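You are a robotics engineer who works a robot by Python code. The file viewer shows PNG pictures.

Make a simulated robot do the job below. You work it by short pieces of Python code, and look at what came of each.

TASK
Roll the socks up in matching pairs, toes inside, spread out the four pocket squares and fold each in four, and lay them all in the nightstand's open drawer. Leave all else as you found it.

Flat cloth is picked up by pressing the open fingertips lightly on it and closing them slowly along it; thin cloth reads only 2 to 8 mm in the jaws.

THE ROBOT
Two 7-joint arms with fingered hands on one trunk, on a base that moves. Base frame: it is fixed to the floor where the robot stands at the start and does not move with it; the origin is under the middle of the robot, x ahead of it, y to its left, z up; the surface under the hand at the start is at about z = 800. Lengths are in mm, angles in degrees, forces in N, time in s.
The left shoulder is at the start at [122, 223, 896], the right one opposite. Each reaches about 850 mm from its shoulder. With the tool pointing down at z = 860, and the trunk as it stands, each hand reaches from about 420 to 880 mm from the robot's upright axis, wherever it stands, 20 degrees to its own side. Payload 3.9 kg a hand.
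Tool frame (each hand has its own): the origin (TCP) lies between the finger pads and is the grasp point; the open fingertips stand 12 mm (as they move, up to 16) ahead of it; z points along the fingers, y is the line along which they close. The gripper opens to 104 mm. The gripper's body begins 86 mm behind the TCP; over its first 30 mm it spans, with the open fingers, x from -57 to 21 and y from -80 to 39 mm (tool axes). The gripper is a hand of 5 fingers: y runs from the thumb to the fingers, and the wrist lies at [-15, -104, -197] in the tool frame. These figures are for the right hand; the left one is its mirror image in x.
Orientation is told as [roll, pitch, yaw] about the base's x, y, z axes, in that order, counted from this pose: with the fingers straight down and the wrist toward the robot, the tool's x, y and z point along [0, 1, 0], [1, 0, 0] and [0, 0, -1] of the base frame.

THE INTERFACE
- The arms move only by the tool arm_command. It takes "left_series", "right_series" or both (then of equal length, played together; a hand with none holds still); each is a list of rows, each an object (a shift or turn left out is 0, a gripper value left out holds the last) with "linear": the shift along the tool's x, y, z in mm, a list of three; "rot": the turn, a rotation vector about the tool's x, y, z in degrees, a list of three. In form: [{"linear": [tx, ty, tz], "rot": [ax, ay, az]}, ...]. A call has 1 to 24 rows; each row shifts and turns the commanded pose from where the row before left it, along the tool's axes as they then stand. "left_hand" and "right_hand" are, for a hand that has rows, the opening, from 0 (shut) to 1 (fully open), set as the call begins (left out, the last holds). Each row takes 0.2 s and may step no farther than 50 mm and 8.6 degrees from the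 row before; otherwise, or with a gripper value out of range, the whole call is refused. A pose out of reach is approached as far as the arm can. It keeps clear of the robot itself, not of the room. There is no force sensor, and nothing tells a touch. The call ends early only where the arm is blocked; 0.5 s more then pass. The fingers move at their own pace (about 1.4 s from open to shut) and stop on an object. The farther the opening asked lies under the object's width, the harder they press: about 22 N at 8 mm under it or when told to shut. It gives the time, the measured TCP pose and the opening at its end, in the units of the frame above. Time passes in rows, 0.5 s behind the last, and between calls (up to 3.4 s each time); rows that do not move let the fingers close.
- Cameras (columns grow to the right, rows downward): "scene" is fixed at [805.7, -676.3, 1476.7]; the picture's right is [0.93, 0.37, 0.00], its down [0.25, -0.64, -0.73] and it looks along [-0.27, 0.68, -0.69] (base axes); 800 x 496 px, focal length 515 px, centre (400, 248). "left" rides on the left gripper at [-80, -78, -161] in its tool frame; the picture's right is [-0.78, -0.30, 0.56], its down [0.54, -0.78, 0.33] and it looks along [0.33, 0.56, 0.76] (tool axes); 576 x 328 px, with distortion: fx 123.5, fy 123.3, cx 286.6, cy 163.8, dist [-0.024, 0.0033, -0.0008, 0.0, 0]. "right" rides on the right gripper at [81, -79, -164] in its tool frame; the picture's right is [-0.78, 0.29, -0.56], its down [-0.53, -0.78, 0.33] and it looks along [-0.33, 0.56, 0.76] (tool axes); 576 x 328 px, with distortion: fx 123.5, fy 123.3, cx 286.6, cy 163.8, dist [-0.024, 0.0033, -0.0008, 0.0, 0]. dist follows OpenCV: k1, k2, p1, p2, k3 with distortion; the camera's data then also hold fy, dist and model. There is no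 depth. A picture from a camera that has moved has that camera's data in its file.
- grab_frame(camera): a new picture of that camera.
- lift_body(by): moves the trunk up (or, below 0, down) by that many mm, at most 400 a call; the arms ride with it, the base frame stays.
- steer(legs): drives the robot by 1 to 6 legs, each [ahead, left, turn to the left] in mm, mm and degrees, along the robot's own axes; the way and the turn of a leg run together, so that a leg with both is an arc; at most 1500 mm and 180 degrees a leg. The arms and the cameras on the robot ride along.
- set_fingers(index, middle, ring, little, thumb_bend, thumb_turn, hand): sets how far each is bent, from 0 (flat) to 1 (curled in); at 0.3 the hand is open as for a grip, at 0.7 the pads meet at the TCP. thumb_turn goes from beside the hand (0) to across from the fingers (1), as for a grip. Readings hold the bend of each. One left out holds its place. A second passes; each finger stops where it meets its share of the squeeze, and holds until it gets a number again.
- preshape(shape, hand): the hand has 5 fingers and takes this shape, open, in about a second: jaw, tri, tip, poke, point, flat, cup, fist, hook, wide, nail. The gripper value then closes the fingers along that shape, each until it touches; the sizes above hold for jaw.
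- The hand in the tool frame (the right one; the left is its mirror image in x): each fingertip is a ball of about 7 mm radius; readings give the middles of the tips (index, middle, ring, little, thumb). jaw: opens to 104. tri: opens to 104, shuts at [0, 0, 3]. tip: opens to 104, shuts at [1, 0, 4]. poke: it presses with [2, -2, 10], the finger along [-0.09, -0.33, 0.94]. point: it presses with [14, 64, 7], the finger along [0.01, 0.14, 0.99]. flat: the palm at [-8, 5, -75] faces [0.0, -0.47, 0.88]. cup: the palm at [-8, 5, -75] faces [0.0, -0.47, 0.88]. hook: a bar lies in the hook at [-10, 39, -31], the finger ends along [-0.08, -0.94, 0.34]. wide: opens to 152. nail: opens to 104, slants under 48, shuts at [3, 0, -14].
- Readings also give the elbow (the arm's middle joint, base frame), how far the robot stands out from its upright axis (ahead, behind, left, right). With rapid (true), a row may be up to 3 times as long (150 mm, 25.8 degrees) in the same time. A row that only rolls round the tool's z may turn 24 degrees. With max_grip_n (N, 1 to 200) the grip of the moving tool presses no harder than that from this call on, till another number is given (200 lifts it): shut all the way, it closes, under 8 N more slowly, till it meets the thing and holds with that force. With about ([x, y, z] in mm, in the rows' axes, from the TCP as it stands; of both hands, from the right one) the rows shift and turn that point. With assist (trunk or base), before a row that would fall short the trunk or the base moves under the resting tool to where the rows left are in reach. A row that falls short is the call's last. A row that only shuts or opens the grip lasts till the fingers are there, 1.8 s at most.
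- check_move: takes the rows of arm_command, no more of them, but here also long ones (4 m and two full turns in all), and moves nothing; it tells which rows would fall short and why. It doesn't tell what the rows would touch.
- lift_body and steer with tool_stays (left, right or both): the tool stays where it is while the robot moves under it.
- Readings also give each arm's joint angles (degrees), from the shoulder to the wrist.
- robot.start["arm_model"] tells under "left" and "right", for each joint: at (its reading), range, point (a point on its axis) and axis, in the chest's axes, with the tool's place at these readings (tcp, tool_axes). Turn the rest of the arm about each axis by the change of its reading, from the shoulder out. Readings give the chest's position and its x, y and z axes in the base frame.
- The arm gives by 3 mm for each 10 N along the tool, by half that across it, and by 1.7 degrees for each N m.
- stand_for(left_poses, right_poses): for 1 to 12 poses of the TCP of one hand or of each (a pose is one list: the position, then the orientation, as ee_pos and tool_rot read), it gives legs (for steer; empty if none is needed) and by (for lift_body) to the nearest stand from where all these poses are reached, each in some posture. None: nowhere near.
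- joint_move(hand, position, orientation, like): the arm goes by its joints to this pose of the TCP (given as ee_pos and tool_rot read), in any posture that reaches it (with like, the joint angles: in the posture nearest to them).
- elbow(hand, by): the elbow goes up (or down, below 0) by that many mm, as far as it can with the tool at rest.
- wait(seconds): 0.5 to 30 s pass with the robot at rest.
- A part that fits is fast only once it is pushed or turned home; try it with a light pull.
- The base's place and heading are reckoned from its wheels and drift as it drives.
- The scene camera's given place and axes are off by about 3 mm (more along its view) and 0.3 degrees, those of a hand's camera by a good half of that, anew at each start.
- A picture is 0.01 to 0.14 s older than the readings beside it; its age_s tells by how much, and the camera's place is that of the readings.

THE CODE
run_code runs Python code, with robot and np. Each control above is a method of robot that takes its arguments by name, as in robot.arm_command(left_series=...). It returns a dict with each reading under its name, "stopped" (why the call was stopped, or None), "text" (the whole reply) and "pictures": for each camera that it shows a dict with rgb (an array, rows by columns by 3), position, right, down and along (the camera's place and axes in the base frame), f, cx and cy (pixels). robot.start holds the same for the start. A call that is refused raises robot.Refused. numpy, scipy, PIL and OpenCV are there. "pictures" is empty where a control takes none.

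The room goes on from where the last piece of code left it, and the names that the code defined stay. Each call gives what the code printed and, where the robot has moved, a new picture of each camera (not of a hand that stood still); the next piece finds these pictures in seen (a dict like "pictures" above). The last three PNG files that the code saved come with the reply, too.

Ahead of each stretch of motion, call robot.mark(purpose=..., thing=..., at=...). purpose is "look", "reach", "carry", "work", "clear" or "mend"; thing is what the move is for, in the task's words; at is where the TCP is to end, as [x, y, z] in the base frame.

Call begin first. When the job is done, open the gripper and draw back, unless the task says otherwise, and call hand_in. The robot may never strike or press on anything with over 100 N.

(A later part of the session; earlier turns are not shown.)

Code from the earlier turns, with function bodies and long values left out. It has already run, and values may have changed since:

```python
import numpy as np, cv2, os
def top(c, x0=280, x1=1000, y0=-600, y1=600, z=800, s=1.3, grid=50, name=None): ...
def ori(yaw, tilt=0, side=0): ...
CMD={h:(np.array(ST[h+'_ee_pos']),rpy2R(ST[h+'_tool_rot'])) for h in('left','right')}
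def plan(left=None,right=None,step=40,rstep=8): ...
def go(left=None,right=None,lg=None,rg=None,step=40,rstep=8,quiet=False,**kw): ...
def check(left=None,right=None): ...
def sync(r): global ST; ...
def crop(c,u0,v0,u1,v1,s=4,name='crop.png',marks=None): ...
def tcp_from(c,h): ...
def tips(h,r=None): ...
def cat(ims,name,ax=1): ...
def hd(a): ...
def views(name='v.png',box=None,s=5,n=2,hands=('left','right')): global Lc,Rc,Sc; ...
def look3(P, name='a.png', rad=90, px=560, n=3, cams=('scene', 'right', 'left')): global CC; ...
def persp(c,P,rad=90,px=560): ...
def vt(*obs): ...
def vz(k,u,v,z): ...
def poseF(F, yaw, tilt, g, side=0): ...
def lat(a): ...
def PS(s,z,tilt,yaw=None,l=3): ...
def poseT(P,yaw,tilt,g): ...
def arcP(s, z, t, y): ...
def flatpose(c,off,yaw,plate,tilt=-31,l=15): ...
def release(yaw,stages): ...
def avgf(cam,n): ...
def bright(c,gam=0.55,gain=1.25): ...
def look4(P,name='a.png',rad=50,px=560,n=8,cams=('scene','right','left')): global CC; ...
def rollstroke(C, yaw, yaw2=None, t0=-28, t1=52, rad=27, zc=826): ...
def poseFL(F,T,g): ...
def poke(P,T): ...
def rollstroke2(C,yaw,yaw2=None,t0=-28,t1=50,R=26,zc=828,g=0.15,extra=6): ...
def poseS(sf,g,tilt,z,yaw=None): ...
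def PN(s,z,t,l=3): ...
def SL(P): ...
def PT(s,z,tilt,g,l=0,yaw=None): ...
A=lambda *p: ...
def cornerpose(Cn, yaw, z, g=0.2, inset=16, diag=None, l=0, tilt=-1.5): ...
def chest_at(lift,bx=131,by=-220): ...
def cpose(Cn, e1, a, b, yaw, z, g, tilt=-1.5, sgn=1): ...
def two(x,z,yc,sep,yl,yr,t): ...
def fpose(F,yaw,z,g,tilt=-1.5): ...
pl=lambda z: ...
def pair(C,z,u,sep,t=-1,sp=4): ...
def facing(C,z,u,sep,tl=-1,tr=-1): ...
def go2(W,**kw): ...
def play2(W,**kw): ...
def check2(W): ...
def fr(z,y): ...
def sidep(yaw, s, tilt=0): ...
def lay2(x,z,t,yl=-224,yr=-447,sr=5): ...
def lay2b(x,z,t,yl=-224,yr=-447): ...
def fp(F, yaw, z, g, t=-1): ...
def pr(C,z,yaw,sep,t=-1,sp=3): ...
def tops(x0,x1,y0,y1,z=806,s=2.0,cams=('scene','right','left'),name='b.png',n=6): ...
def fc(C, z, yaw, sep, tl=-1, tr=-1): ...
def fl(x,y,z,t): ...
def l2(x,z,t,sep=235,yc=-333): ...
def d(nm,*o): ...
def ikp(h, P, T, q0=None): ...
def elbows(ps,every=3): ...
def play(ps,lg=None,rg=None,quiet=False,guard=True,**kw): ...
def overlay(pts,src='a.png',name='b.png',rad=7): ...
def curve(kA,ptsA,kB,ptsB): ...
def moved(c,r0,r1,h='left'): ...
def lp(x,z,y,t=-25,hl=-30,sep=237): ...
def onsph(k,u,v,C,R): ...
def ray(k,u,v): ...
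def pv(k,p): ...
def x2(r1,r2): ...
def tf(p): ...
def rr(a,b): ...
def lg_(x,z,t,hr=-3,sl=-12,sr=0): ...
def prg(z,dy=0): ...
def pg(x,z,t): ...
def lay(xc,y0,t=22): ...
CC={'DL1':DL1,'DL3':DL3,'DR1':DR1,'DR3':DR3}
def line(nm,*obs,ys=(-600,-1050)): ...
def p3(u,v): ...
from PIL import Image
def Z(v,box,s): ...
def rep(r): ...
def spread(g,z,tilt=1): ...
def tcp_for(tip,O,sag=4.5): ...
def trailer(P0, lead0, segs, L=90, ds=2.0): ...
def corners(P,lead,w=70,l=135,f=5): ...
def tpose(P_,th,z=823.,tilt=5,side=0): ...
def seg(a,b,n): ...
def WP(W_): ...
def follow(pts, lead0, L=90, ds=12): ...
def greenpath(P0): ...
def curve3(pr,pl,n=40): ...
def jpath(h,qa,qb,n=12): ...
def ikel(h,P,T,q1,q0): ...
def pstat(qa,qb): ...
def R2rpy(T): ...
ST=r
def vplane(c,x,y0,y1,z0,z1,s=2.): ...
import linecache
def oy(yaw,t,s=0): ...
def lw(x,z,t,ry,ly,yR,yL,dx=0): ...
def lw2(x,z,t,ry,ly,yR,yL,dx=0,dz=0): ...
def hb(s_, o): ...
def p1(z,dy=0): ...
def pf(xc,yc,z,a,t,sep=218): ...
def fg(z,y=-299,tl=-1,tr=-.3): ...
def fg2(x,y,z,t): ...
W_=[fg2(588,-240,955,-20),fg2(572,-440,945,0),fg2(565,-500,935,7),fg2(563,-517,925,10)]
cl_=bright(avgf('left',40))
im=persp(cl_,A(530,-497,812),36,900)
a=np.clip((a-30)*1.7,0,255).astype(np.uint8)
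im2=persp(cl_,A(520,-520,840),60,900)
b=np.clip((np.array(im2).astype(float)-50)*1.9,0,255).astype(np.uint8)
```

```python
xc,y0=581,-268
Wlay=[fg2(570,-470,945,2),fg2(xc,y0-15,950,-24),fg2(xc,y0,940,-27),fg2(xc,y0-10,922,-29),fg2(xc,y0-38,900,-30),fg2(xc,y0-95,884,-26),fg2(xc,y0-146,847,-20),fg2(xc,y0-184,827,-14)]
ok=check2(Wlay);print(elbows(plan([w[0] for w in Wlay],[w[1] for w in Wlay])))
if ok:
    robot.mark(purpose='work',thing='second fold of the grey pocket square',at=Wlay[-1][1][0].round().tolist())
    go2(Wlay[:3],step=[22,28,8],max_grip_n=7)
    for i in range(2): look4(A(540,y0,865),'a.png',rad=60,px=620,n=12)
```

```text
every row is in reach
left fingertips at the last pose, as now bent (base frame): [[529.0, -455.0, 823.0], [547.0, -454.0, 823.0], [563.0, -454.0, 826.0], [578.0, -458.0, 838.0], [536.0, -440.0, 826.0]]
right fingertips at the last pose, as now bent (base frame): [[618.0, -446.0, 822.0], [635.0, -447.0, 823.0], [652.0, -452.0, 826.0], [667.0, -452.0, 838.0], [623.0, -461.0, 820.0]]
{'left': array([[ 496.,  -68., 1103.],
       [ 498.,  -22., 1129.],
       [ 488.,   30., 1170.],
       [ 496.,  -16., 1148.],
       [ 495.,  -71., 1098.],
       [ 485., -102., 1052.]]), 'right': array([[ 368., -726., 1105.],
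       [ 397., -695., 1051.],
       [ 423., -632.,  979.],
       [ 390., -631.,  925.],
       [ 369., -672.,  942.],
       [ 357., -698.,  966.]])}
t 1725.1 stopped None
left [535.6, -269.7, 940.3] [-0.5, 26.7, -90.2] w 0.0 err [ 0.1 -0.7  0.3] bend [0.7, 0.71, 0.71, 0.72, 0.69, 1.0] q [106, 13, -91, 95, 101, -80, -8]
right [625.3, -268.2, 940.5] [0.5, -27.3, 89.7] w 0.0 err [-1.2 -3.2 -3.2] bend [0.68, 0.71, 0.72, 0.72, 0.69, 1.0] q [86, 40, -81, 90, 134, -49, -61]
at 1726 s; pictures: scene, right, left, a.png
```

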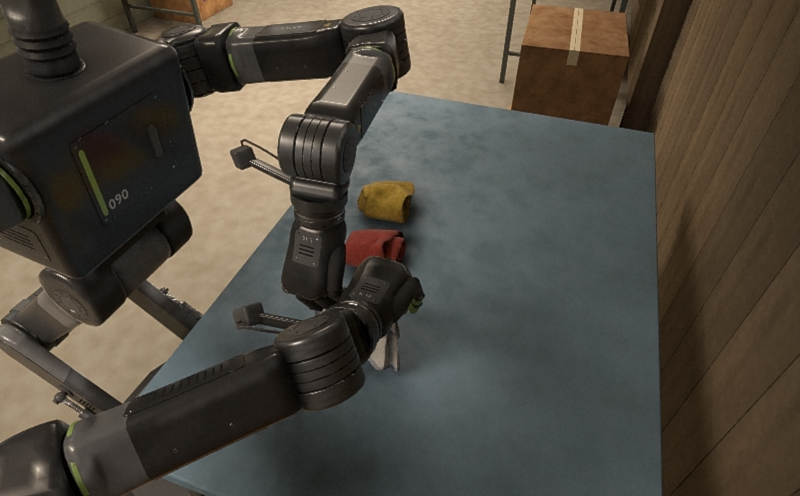

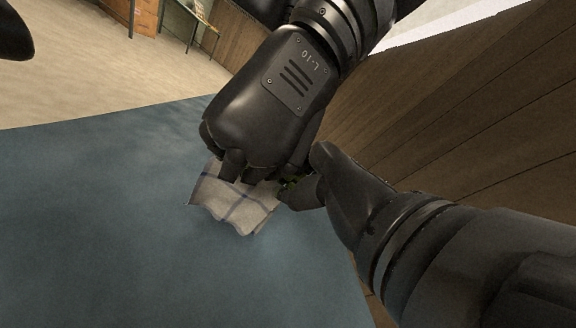

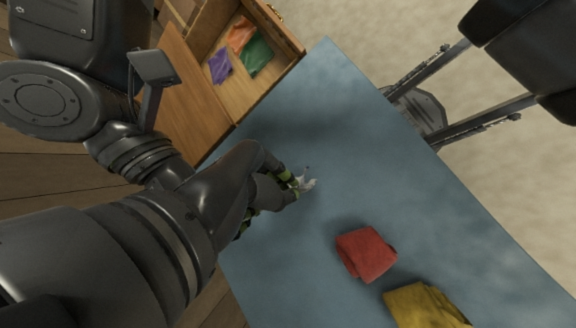

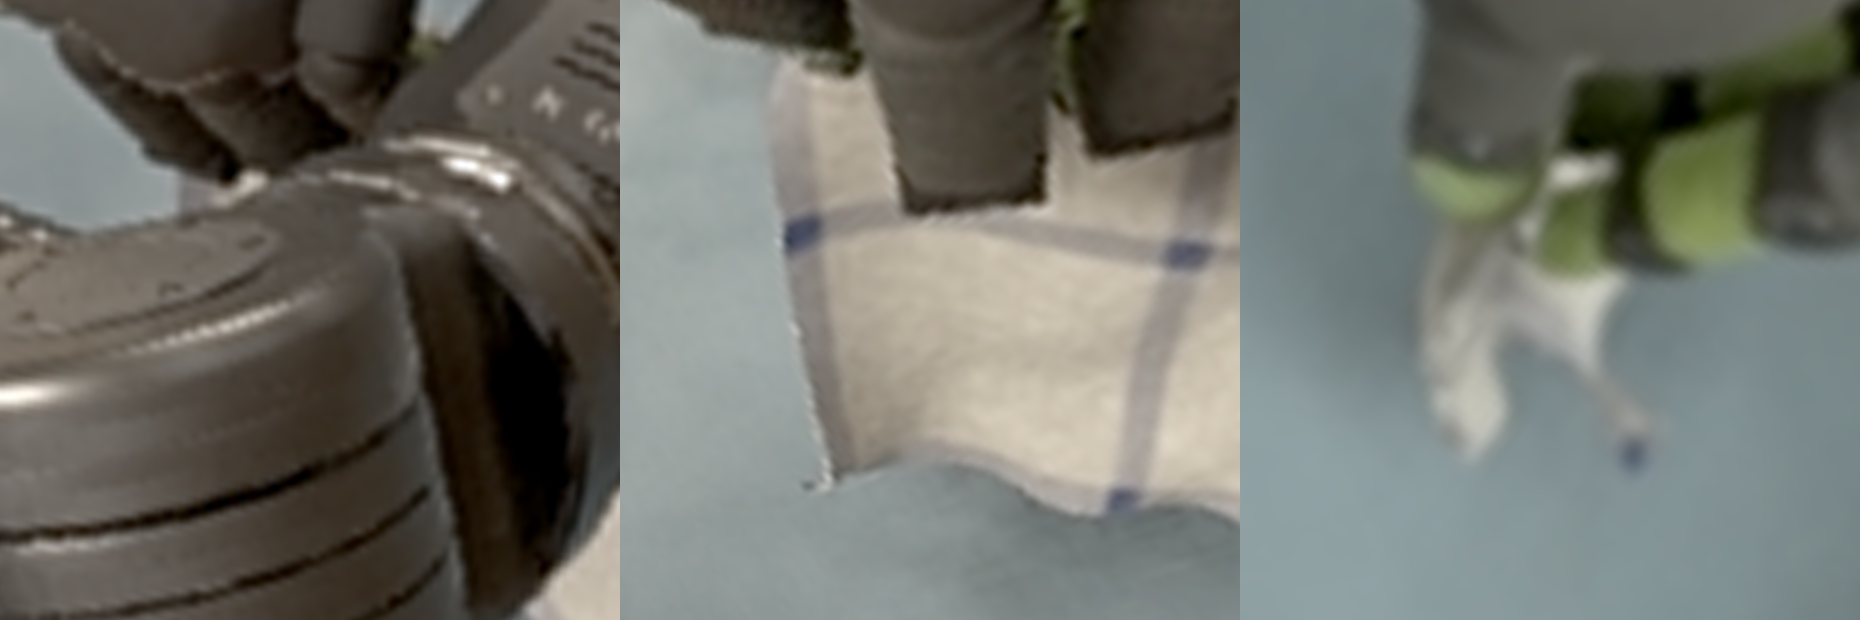

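```python
Wl=[fg2(xc,y0-10,921,-28),fg2(xc,y0-48,905,-29),fg2(xc,y0-103,886,-25),fg2(xc,y0-152,848,-19),fg2(xc,y0-188,827,-13)]
if check2(Wl):
    go2(Wl,step=[11,13,17,17,13],max_grip_n=7)
    print(ST['left_elbow'],ST['right_elbow'])
    a=top(bright(avgf('scene',8)),470,700,-510,-280,z=809,s=2.6,grid=20)
    b=top(bright(avgf('right',8)),470,700,-510,-280,z=809,s=2.6,grid=20)
    c=top(bright(avgf('left',8)),470,700,-510,-280,z=809,s=2.6,grid=20);cat([a,b,c],'a.png')
    look4(A(555,-385,812),'b.png',rad=80,px=620,n=10)
```

```text
every row is in reach
left fingertips at the last pose, as now bent (base frame): [[529.0, -459.0, 823.0], [546.0, -458.0, 823.0], [563.0, -458.0, 826.0], [578.0, -462.0, 839.0], [536.0, -444.0, 826.0]]
right fingertips at the last pose, as now bent (base frame): [[619.0, -450.0, 822.0], [636.0, -451.0, 823.0], [653.0, -456.0, 826.0], [668.0, -456.0, 838.0], [624.0, -464.0, 821.0]]
t 1729.9 stopped None
left [535.4, -457.5, 827.2] [-0.2, 12.8, -90.1] w 0.0 err [-0.1 -0.5  0.2] bend [0.7, 0.71, 0.71, 0.72, 0.69, 1.0] q [89, -10, -92, 71, 87, -63, -9]
right [624.7, -455.6, 826.2] [0.2, -13.7, 90.0] w 0.0 err [-1.8 -2.6 -4.5] bend [0.68, 0.71, 0.72, 0.72, 0.69, 1.0] q [79, 54, -83, 82, 131, -64, -79]
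[487.0, -101.0, 1061.0] [364.0, -721.0, 1043.0]
at 1730 s; pictures: scene, right, left, a.png, b.png
```

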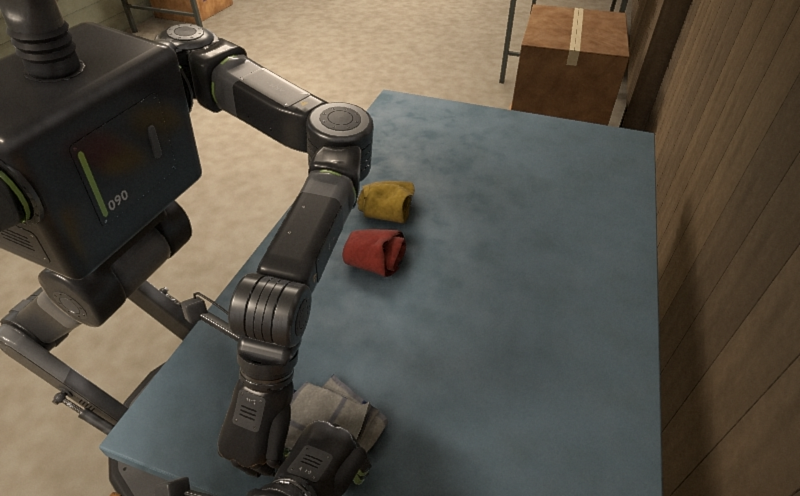

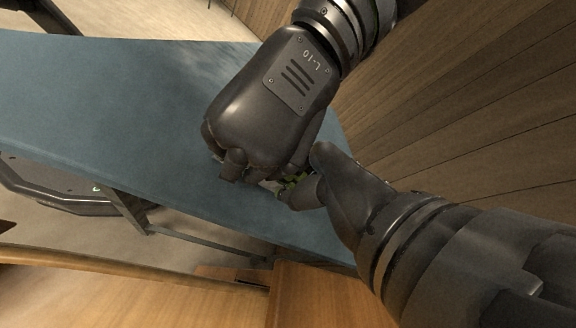

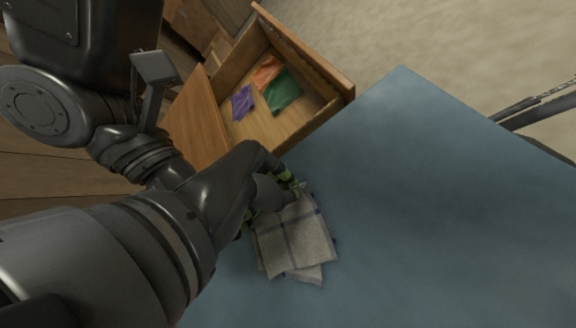

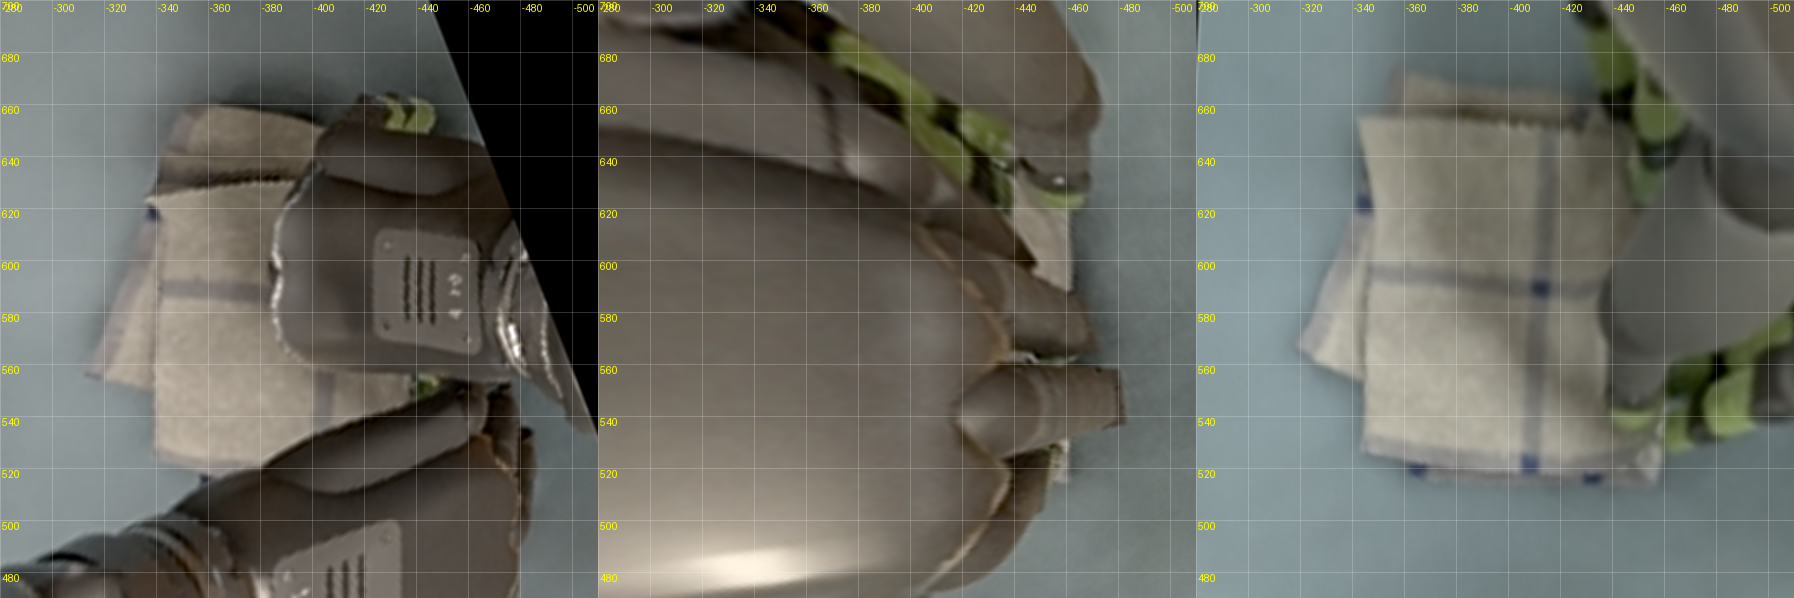

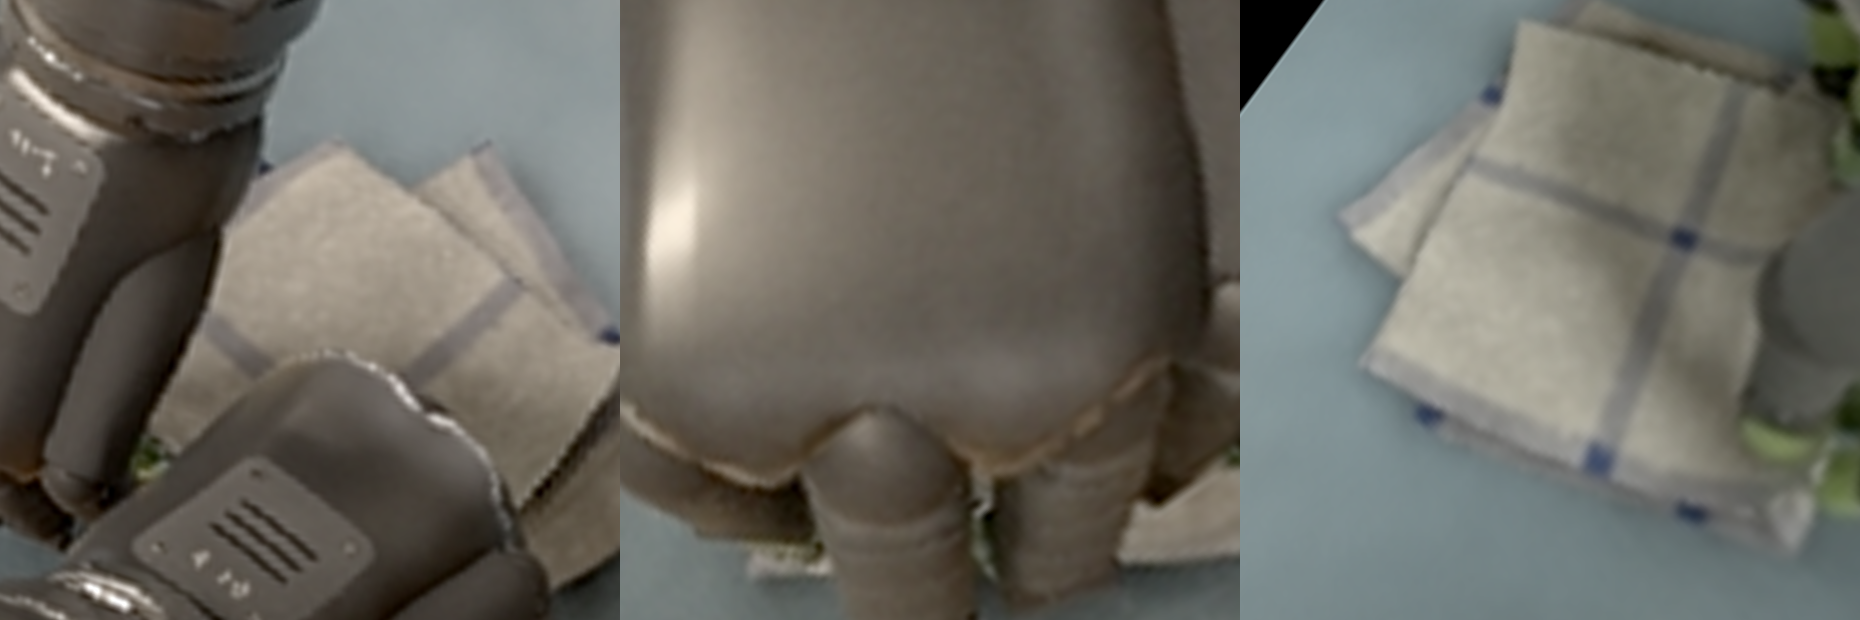

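```python
PL,TL=CMD['left']
rel=[(0,-1,1,13),(0,-4,3,12),(-1,-8,7,10),(-3,-11,14,8),(-6,-12,26,6),(-10,-8,45,3)]
Lr=[(PL+A(a,b,c_),ori(-90,t)) for a,b,c_,t in rel]
W2=[(A(520,-420,895),ori(-72,0)),(A(545,-345,885),sidep(-35,6,0)),(A(562,-315,862),sidep(-15,12,0))]
r=check(left=Lr+W2); print(elbows(plan(left=Lr+W2)))
if 'every row' in r['text']:
    robot.mark(purpose='clear',thing='grey pocket square',at=Lr[-1][0].round().tolist())
    play(dict(left=Lr),lg=.3,max_grip_n=7,quiet=True)
    robot.mark(purpose='mend',thing='skewed inner corner of the grey pocket square',at=[562,-315,862])
    go(left=W2,step=30,lg=.2,max_grip_n=7)
    a=top(bright(avgf('scene',8)),470,700,-510,-280,z=809,s=2.6,grid=20)
    b=top(bright(avgf('right',8)),470,700,-510,-280,z=809,s=2.6,grid=20)
    c=top(bright(avgf('left',8)),470,700,-510,-280,z=809,s=2.6,grid=20);cat([a,b,c],'a.png')
    look4(A(570,-395,812),'b.png',rad=100,px=620,n=10)
```

```text
every row is in reach
left fingertips at the last pose, as now bent (base frame): [[563.0, -321.0, 857.0], [567.0, -305.0, 860.0], [570.0, -289.0, 867.0], [574.0, -278.0, 883.0], [550.0, -310.0, 858.0]]
{'left': array([[ 485., -105., 1052.],
       [ 487.,  -95., 1055.],
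       [ 496.,  -50., 1069.],
       [ 497.,   -5., 1070.],
       [ 498.,    9., 1097.],
       [ 497.,  -14., 1139.],
       [ 496.,  -27., 1149.]])}
t 1734.2 stopped None
left [561.8, -316.3, 862.4] [11.8, 0.2, -14.8] w 20.5 err [-0.2 -1.3  0.4] bend [0.62, 0.62, 0.62, 0.62, 0.62, 1.0] q [96, 5, -97, 107, 50, -93, 85]
right [624.7, -455.3, 826.0] [0.3, -13.7, 90.1] w 0.0 err [-1.8 -2.3 -4.7] bend [0.68, 0.71, 0.72, 0.72, 0.69, 1.0] q [79, 54, -83, 82, 131, -64, -79]
at 1734 s; pictures: scene, left, a.png, b.png
```

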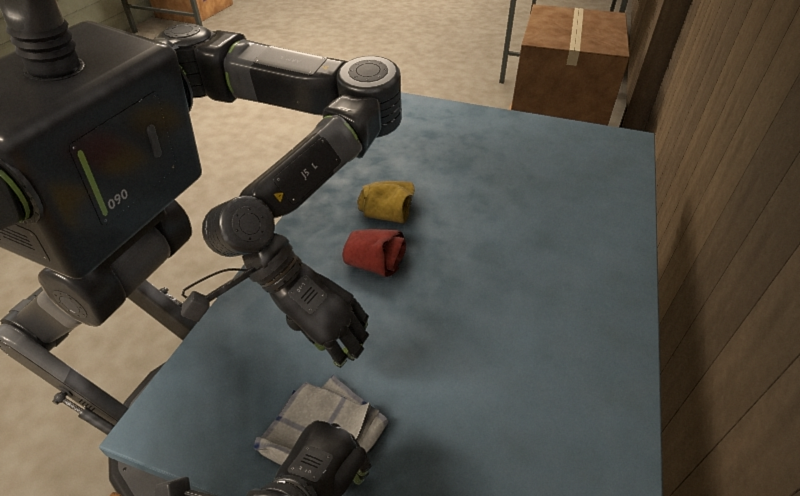

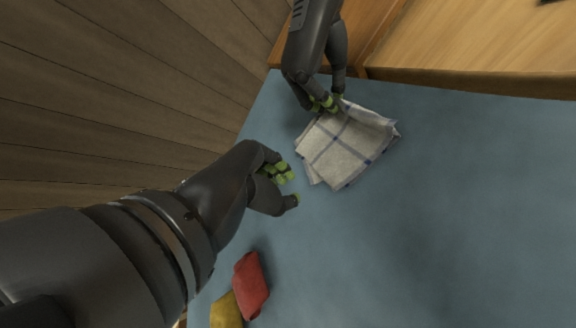

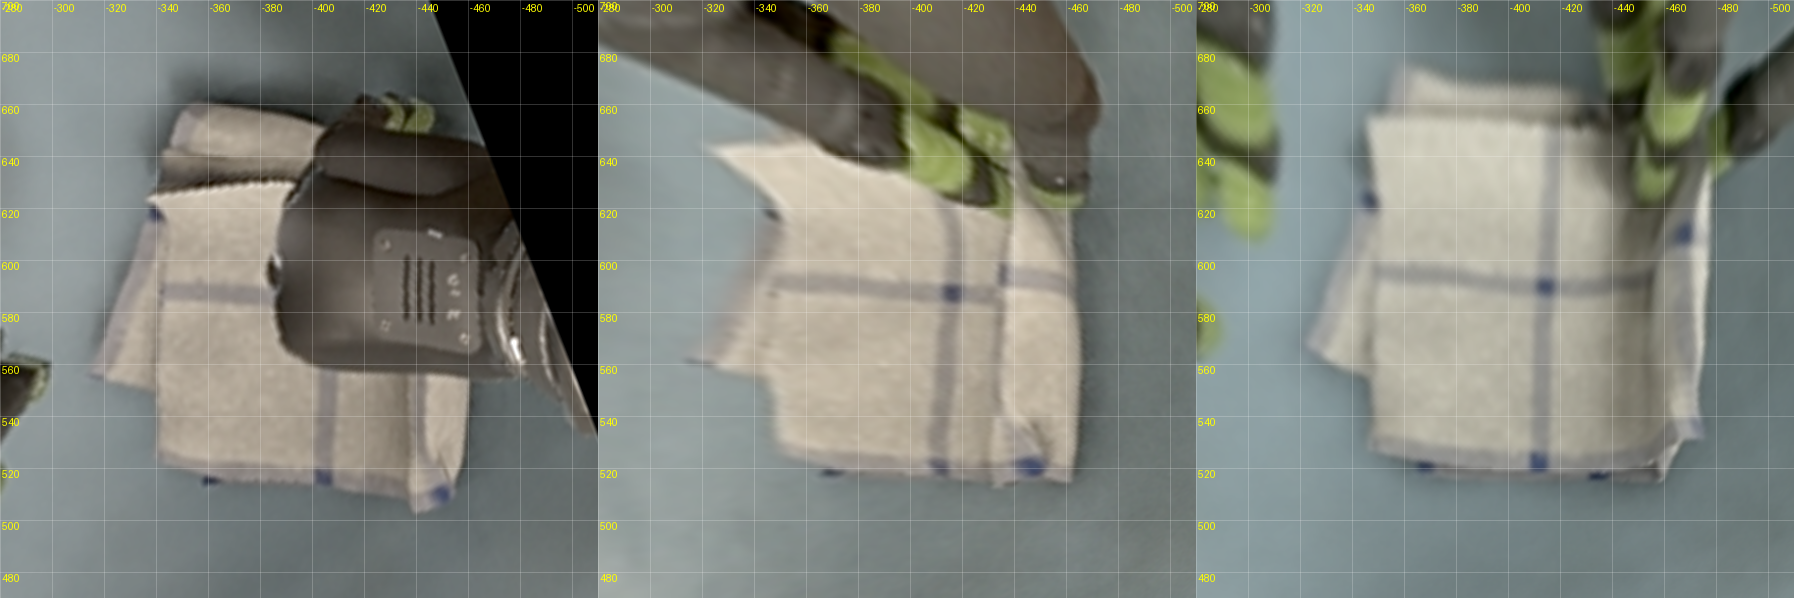

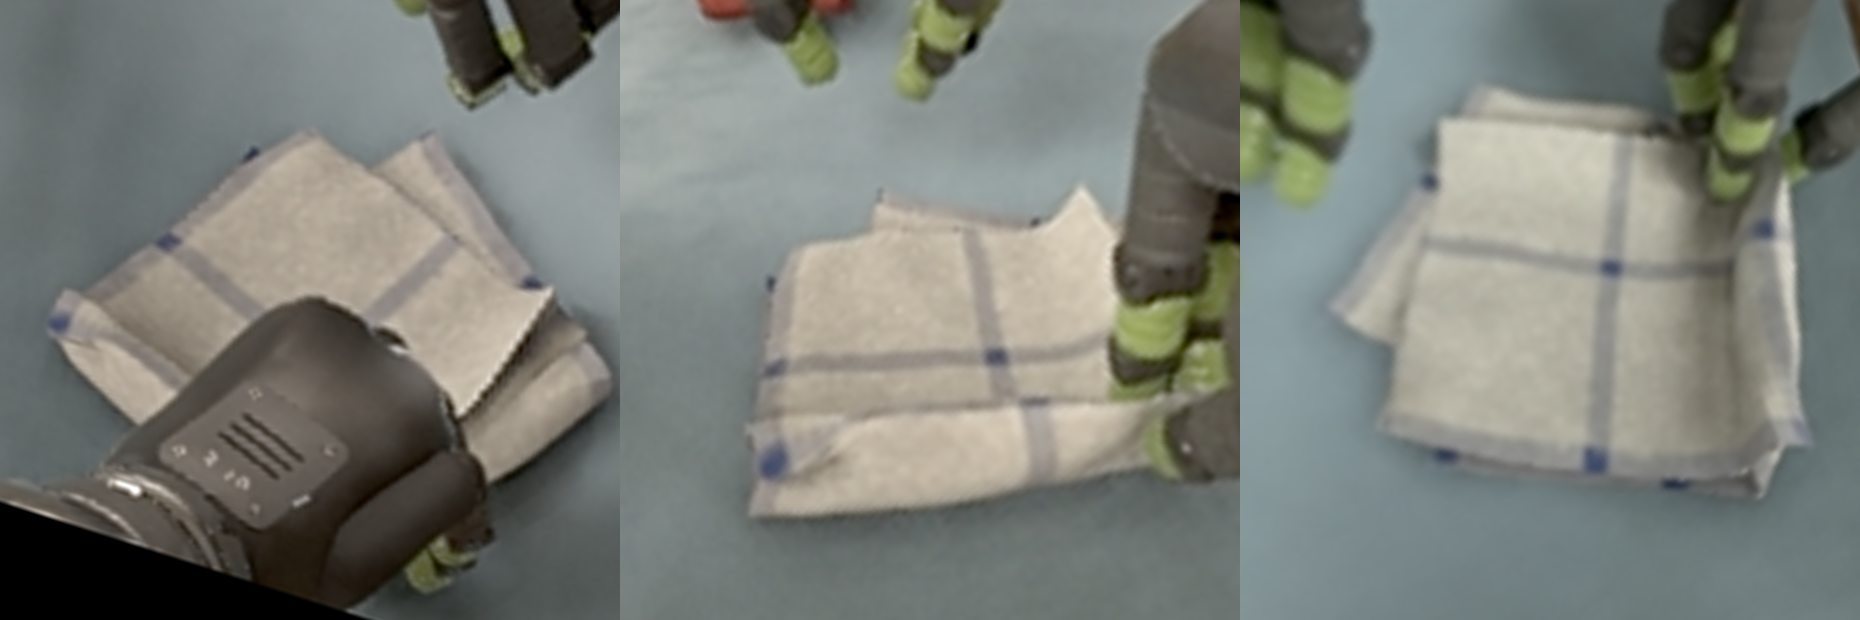

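```python
Ti=sidep(-8,12,5); it=np.array(ST['left_fingertips'][0])
def ip(x,y,z): return (A(x,y,z)-Ti@it+A(0,1,-.4),Ti)
print((np.array(ST['left_fingertips'])@Ti.T-Ti@it).round(1))
W_=[ip(569,-328,822),ip(569,-328,808.4),ip(553,-332,808.4),ip(536,-338,808.4),ip(535,-338,815),ip(532,-330,850)]
r=check(left=W_)
if 'every row' in r['text']:
    robot.mark(purpose='mend',thing='skewed inner corner of the grey pocket square',at=W_[3][0].round().tolist())
    go(left=W_,step=[20,7,8,8,7,20],max_grip_n=7)
    a=top(bright(avgf('scene',8)),470,700,-510,-280,z=809,s=2.6,grid=20)
    b=top(bright(avgf('right',8)),470,700,-510,-280,z=809,s=2.6,grid=20)
    c=top(bright(avgf('left',8)),470,700,-510,-280,z=809,s=2.6,grid=20);cat([a,b,c],'a.png')
    look4(A(570,-395,812),'b.png',rad=100,px=620,n=10)
```

```text
[[  0.    0.    0. ]
 [  2.2  15.6   2.5]
 [  5.2  30.2  10.7]
 [ 10.4  42.7  24.9]
 [-34.5   9.2   4.2]]
every row is in reach
left fingertips at the last pose, as now bent (base frame): [[531.0, -330.0, 849.0], [535.0, -314.0, 852.0], [537.0, -299.0, 860.0], [542.0, -286.0, 875.0], [498.0, -320.0, 854.0]]
t 1737.2 stopped None
left [515.1, -322.7, 856.2] [12.2, 5.3, -6.9] w 20.8 err [-0.7 -0.3  0.6] bend [0.62, 0.62, 0.62, 0.62, 0.62, 1.0] q [92, 0, -94, 107, 55, -103, 94]
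right [624.6, -455.5, 826.1] [0.2, -13.7, 90.0] w 0.0 err [-1.9 -2.5 -4.6] bend [0.68, 0.71, 0.72, 0.72, 0.69, 1.0] q [79, 54, -83, 82, 131, -64, -79]
at 1737 s; pictures: scene, left, a.png, b.png
```

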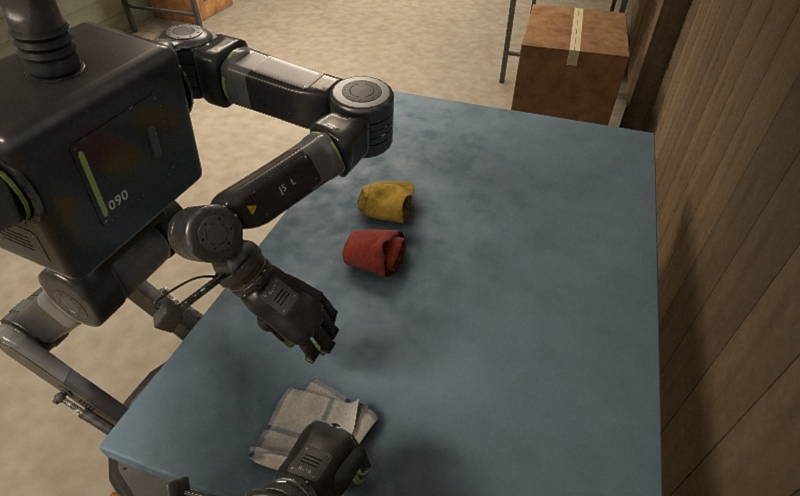

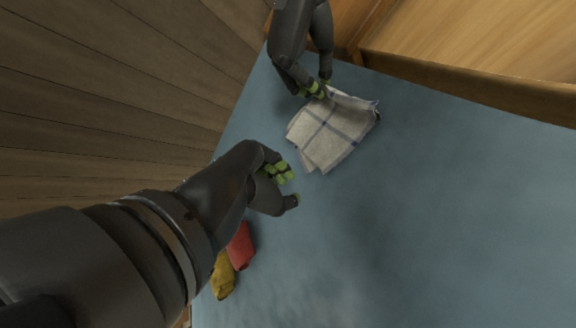

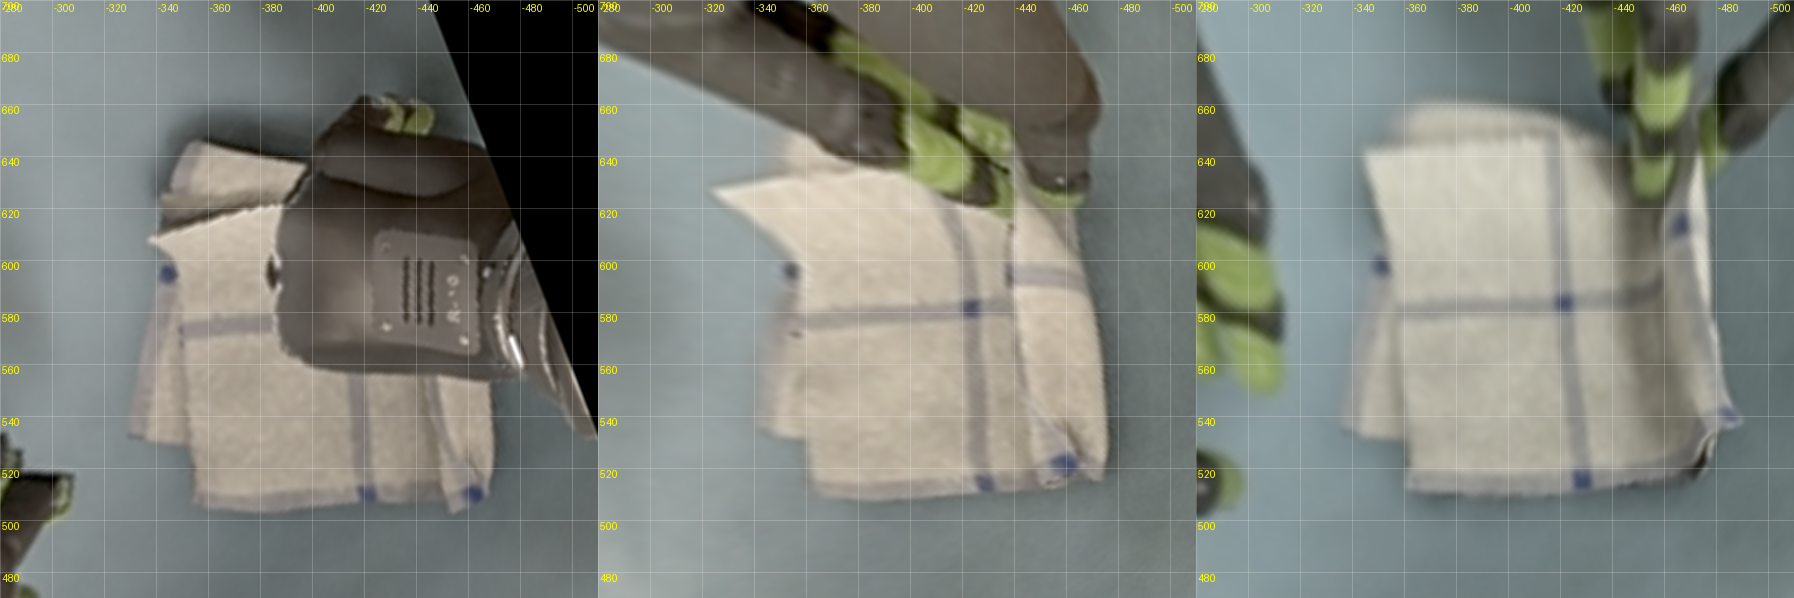

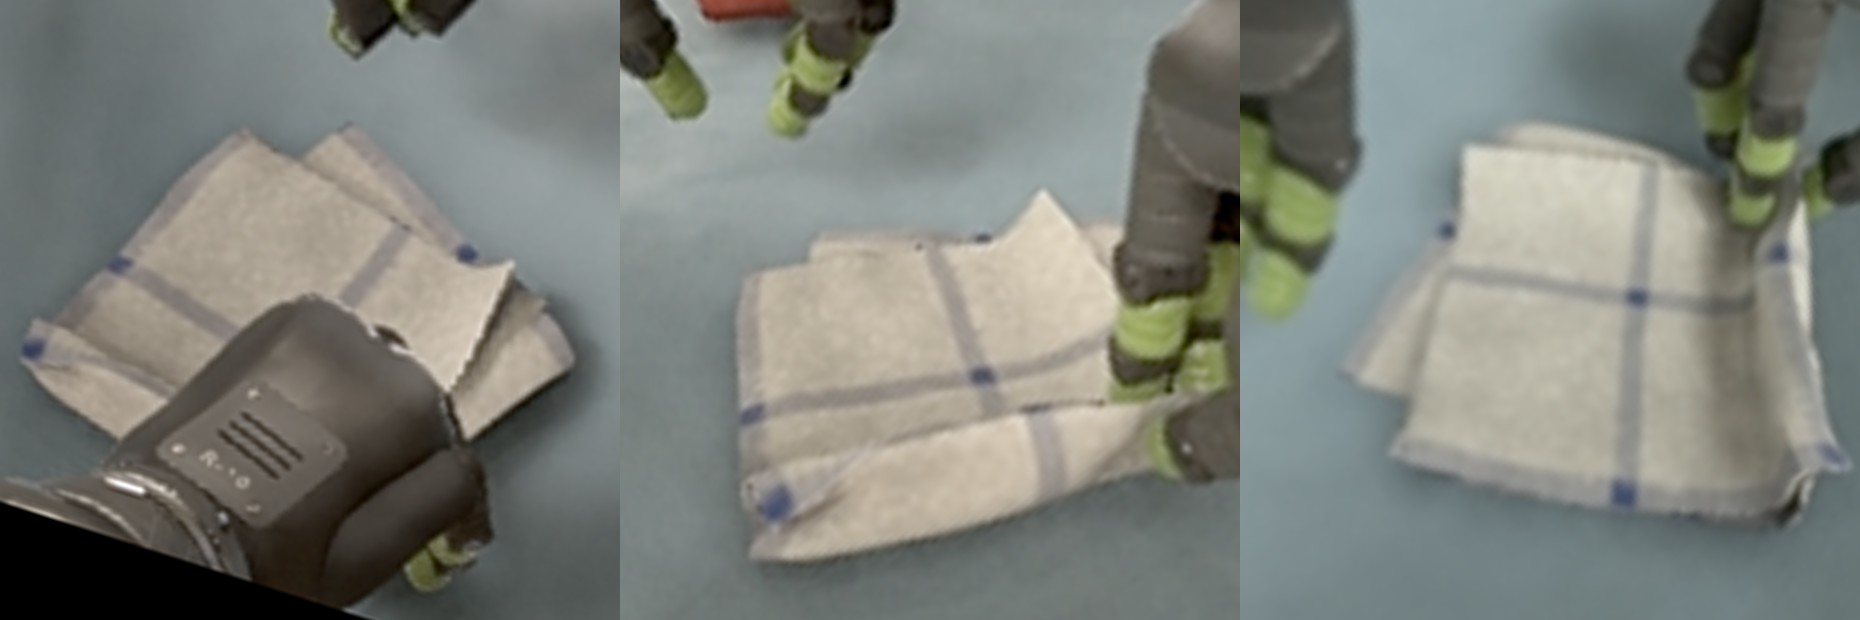

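```python
print('midmark',vt(('right',1037,408),('left',1778,252)))
print('endmark',vt(('scene',35,348),('right',775,500),('left',1832,457)))
print('cross',vt(('right',982,376),('left',1638,298)),'L2mark',vt(('scene',120,265),('right',752,413),('left',1625,492)))
print('L4c',vt(('scene',348,125),('right',813,237),('left',1340,368)),'L2c',vt(('scene',243,128),('right',745,275),('left',1390,455)),'lip',vt(('scene',513,262),('right',1045,190),('left',1465,147)))
print(tips('right').round(1))
look4(A(570,-462,825),'a.png',rad=65,px=800,n=16,cams=('right','left'))
```

```text
midmark (array([ 586.6, -460.6,  837.3]), [1.3, 1.3])
endmark (array([ 524.4, -474.8,  837.7]), [4.1, 3.2, 1.3])
cross (array([ 582.4, -422.3,  808.7]), [1.0, 1.0]) L2mark (array([ 514. , -427.1,  812.7]), [4.5, 3.3, 1.7])
L4c (array([ 534.2, -334.1,  806.6]), [4.4, 4.1, 3.0]) L2c (array([ 509.5, -360.1,  810.4]), [4.7, 3.4, 2.5]) lip (array([ 616.9, -352.4,  830.4]), [4.3, 3.3, 1.8])
[[ 619.4 -449.9  822.5]
 [ 635.8 -451.6  823.3]
 [ 652.5 -456.4  826.3]
 [ 667.8 -456.2  838.7]
 [ 624.2 -464.3  820.8]]
at 1737 s; pictures: a.png
```

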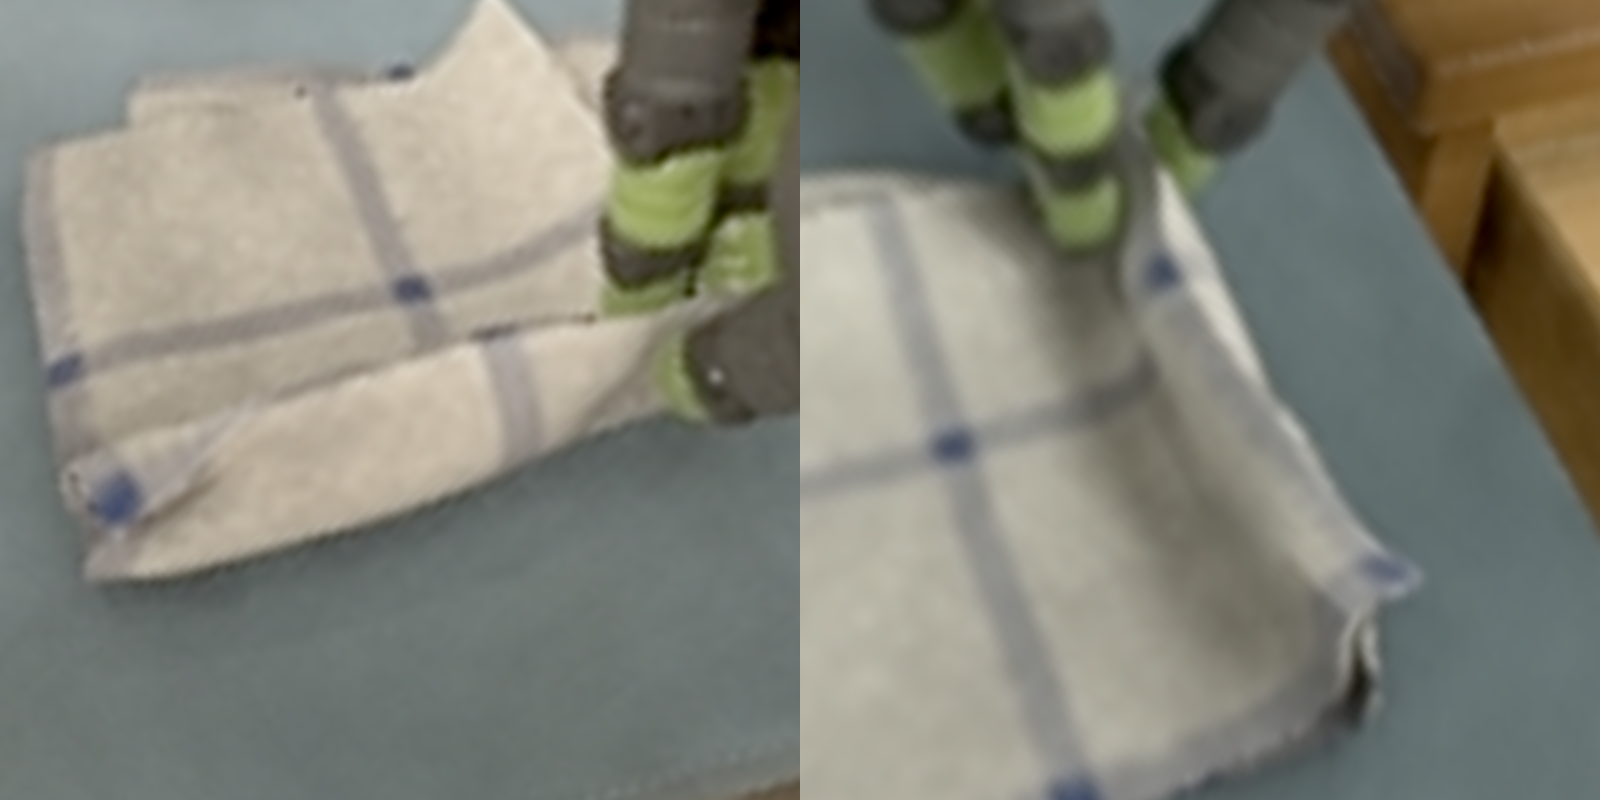

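```python
PR,TR=CMD['right']
Pn=A(577.5,-462,832.5); Tn=ori(97,-10)
Rr=[(PR+A(0,-1,0),TR),(PR+A(-2,-1.5,0.5),TR)]+seg((PR+A(-2,-1.5,.5),TR),(Pn,Tn),5)
r=check(right=Rr)
if 'every row' in r['text']:
    robot.mark(purpose='reach',thing='folded grey pocket square: middle of its crease',at=Pn.round().tolist())
    play(dict(right=Rr),rg=.22,max_grip_n=7)
    look4(A(575,-463,825),'a.png',rad=70,px=800,n=8,cams=('right','left'))
    print(tips('right').round(1))
```

```text
every row is in reach
right fingertips at the last pose, as now bent (base frame): [[569.0, -460.0, 824.0], [586.0, -459.0, 825.0], [603.0, -462.0, 828.0], [618.0, -459.0, 840.0], [577.0, -473.0, 824.0]]
t 1739.2 stopped None
left [515.2, -323.0, 855.7] [12.2, 5.3, -6.9] w 20.8 err [-0.6 -0.6  0.1] bend [0.62, 0.62, 0.62, 0.62, 0.62, 1.0] q [92, 0, -94, 107, 55, -103, 94]
right [575.9, -464.7, 828.3] [0.3, -10.7, 96.9] w 23.4 err [-1.6 -2.7 -4.2] bend [0.61, 0.61, 0.61, 0.61, 0.61, 1.0] q [79, 59, -83, 91, 128, -67, -79]
[[ 567.8 -445.8  827.5]
 [ 584.2 -444.1  827.4]
 [ 600.7 -442.6  831.5]
 [ 616.1 -441.6  843.5]
 [ 578.4 -483.2  821.6]]
at 1739 s; pictures: scene, right, a.png
```

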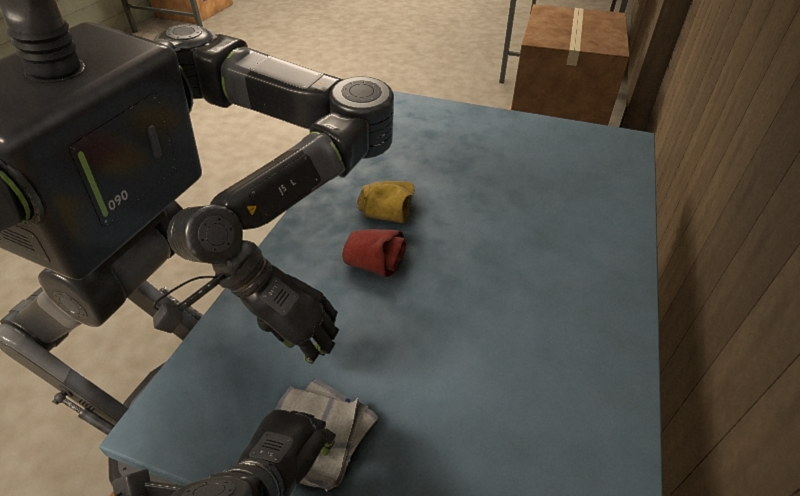

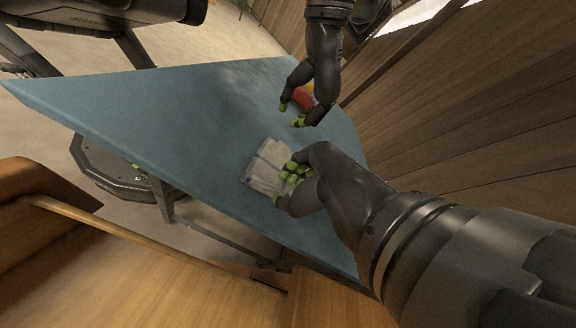

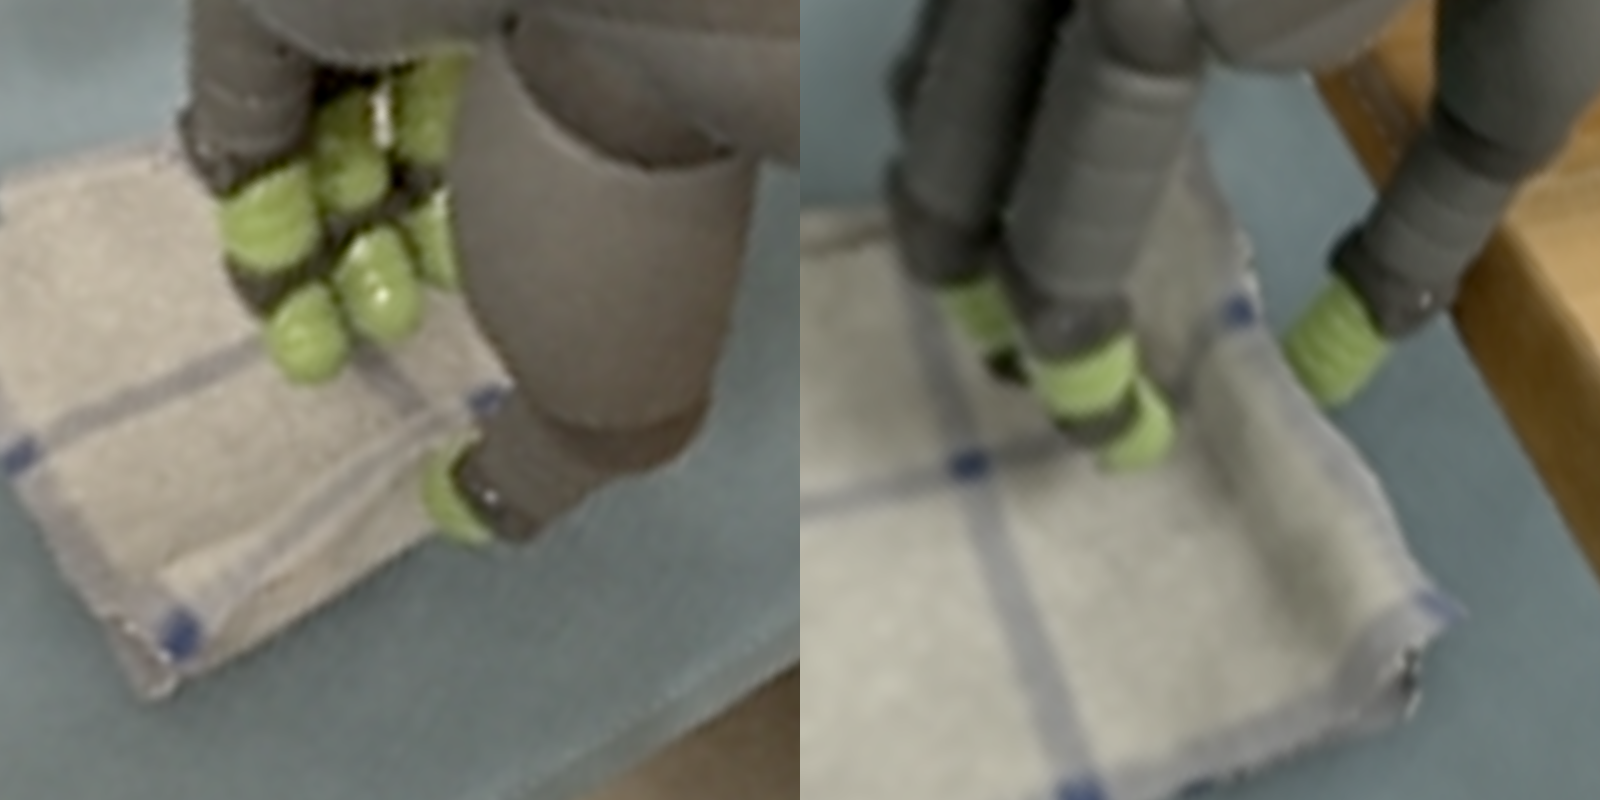

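```python
Pn2=A(578.5,-467,829.5)
play(dict(right=[(Pn2,Tn)]*3),rg=0,max_grip_n=7)
look4(A(575,-463,825),'a.png',rad=70,px=800,n=8,cams=('right','left'))
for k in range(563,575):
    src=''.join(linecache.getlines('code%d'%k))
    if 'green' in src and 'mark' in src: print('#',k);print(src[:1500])
```

```text
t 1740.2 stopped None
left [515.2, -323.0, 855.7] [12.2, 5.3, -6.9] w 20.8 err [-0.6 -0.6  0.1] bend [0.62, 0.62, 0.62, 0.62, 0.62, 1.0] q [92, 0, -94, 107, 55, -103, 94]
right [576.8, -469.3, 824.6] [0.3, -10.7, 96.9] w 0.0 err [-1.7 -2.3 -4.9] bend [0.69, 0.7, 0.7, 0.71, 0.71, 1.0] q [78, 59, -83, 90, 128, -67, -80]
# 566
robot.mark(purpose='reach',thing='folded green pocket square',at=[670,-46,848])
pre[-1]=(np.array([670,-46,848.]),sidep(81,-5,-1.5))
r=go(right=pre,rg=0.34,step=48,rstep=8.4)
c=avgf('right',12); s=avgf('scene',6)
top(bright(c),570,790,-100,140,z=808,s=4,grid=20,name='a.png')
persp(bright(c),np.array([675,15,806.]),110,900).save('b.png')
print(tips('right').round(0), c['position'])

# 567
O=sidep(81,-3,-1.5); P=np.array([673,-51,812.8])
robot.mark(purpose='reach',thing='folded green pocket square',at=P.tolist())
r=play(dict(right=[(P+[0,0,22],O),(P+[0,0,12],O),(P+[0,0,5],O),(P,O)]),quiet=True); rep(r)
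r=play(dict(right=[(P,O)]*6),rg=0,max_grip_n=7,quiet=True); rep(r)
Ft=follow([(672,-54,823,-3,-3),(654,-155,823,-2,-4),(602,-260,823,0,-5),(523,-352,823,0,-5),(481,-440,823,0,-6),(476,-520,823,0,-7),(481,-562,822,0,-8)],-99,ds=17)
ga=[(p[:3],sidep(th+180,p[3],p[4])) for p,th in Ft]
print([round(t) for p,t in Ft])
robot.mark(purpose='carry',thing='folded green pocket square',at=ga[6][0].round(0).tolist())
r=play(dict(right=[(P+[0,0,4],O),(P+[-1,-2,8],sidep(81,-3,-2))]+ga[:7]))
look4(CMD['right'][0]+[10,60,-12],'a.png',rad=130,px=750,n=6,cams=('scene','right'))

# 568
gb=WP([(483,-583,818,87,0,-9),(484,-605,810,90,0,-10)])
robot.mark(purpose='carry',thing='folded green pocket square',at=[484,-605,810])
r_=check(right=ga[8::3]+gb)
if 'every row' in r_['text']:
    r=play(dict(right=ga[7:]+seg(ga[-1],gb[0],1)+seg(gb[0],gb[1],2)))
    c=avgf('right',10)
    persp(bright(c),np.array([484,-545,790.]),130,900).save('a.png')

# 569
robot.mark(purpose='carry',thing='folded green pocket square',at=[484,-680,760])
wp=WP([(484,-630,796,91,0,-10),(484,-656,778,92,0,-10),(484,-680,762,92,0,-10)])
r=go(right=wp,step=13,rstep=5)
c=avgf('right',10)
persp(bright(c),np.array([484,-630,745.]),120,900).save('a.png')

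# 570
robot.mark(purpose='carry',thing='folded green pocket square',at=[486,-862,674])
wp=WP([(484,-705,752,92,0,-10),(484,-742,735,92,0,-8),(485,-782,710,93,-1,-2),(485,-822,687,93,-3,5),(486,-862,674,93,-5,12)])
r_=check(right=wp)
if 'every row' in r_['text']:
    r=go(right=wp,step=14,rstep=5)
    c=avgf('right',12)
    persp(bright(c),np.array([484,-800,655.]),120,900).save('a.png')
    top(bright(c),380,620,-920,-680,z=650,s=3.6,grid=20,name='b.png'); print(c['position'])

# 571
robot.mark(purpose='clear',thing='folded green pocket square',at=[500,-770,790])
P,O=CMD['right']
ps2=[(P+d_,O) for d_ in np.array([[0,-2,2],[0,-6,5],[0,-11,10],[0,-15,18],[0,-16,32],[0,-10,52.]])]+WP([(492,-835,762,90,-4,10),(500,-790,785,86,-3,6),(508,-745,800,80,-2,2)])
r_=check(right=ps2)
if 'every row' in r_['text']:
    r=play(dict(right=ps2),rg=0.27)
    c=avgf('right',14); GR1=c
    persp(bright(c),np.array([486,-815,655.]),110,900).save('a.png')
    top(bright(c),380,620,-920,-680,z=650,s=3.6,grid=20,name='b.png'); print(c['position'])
at 1742 s; pictures: scene, right, a.png
```

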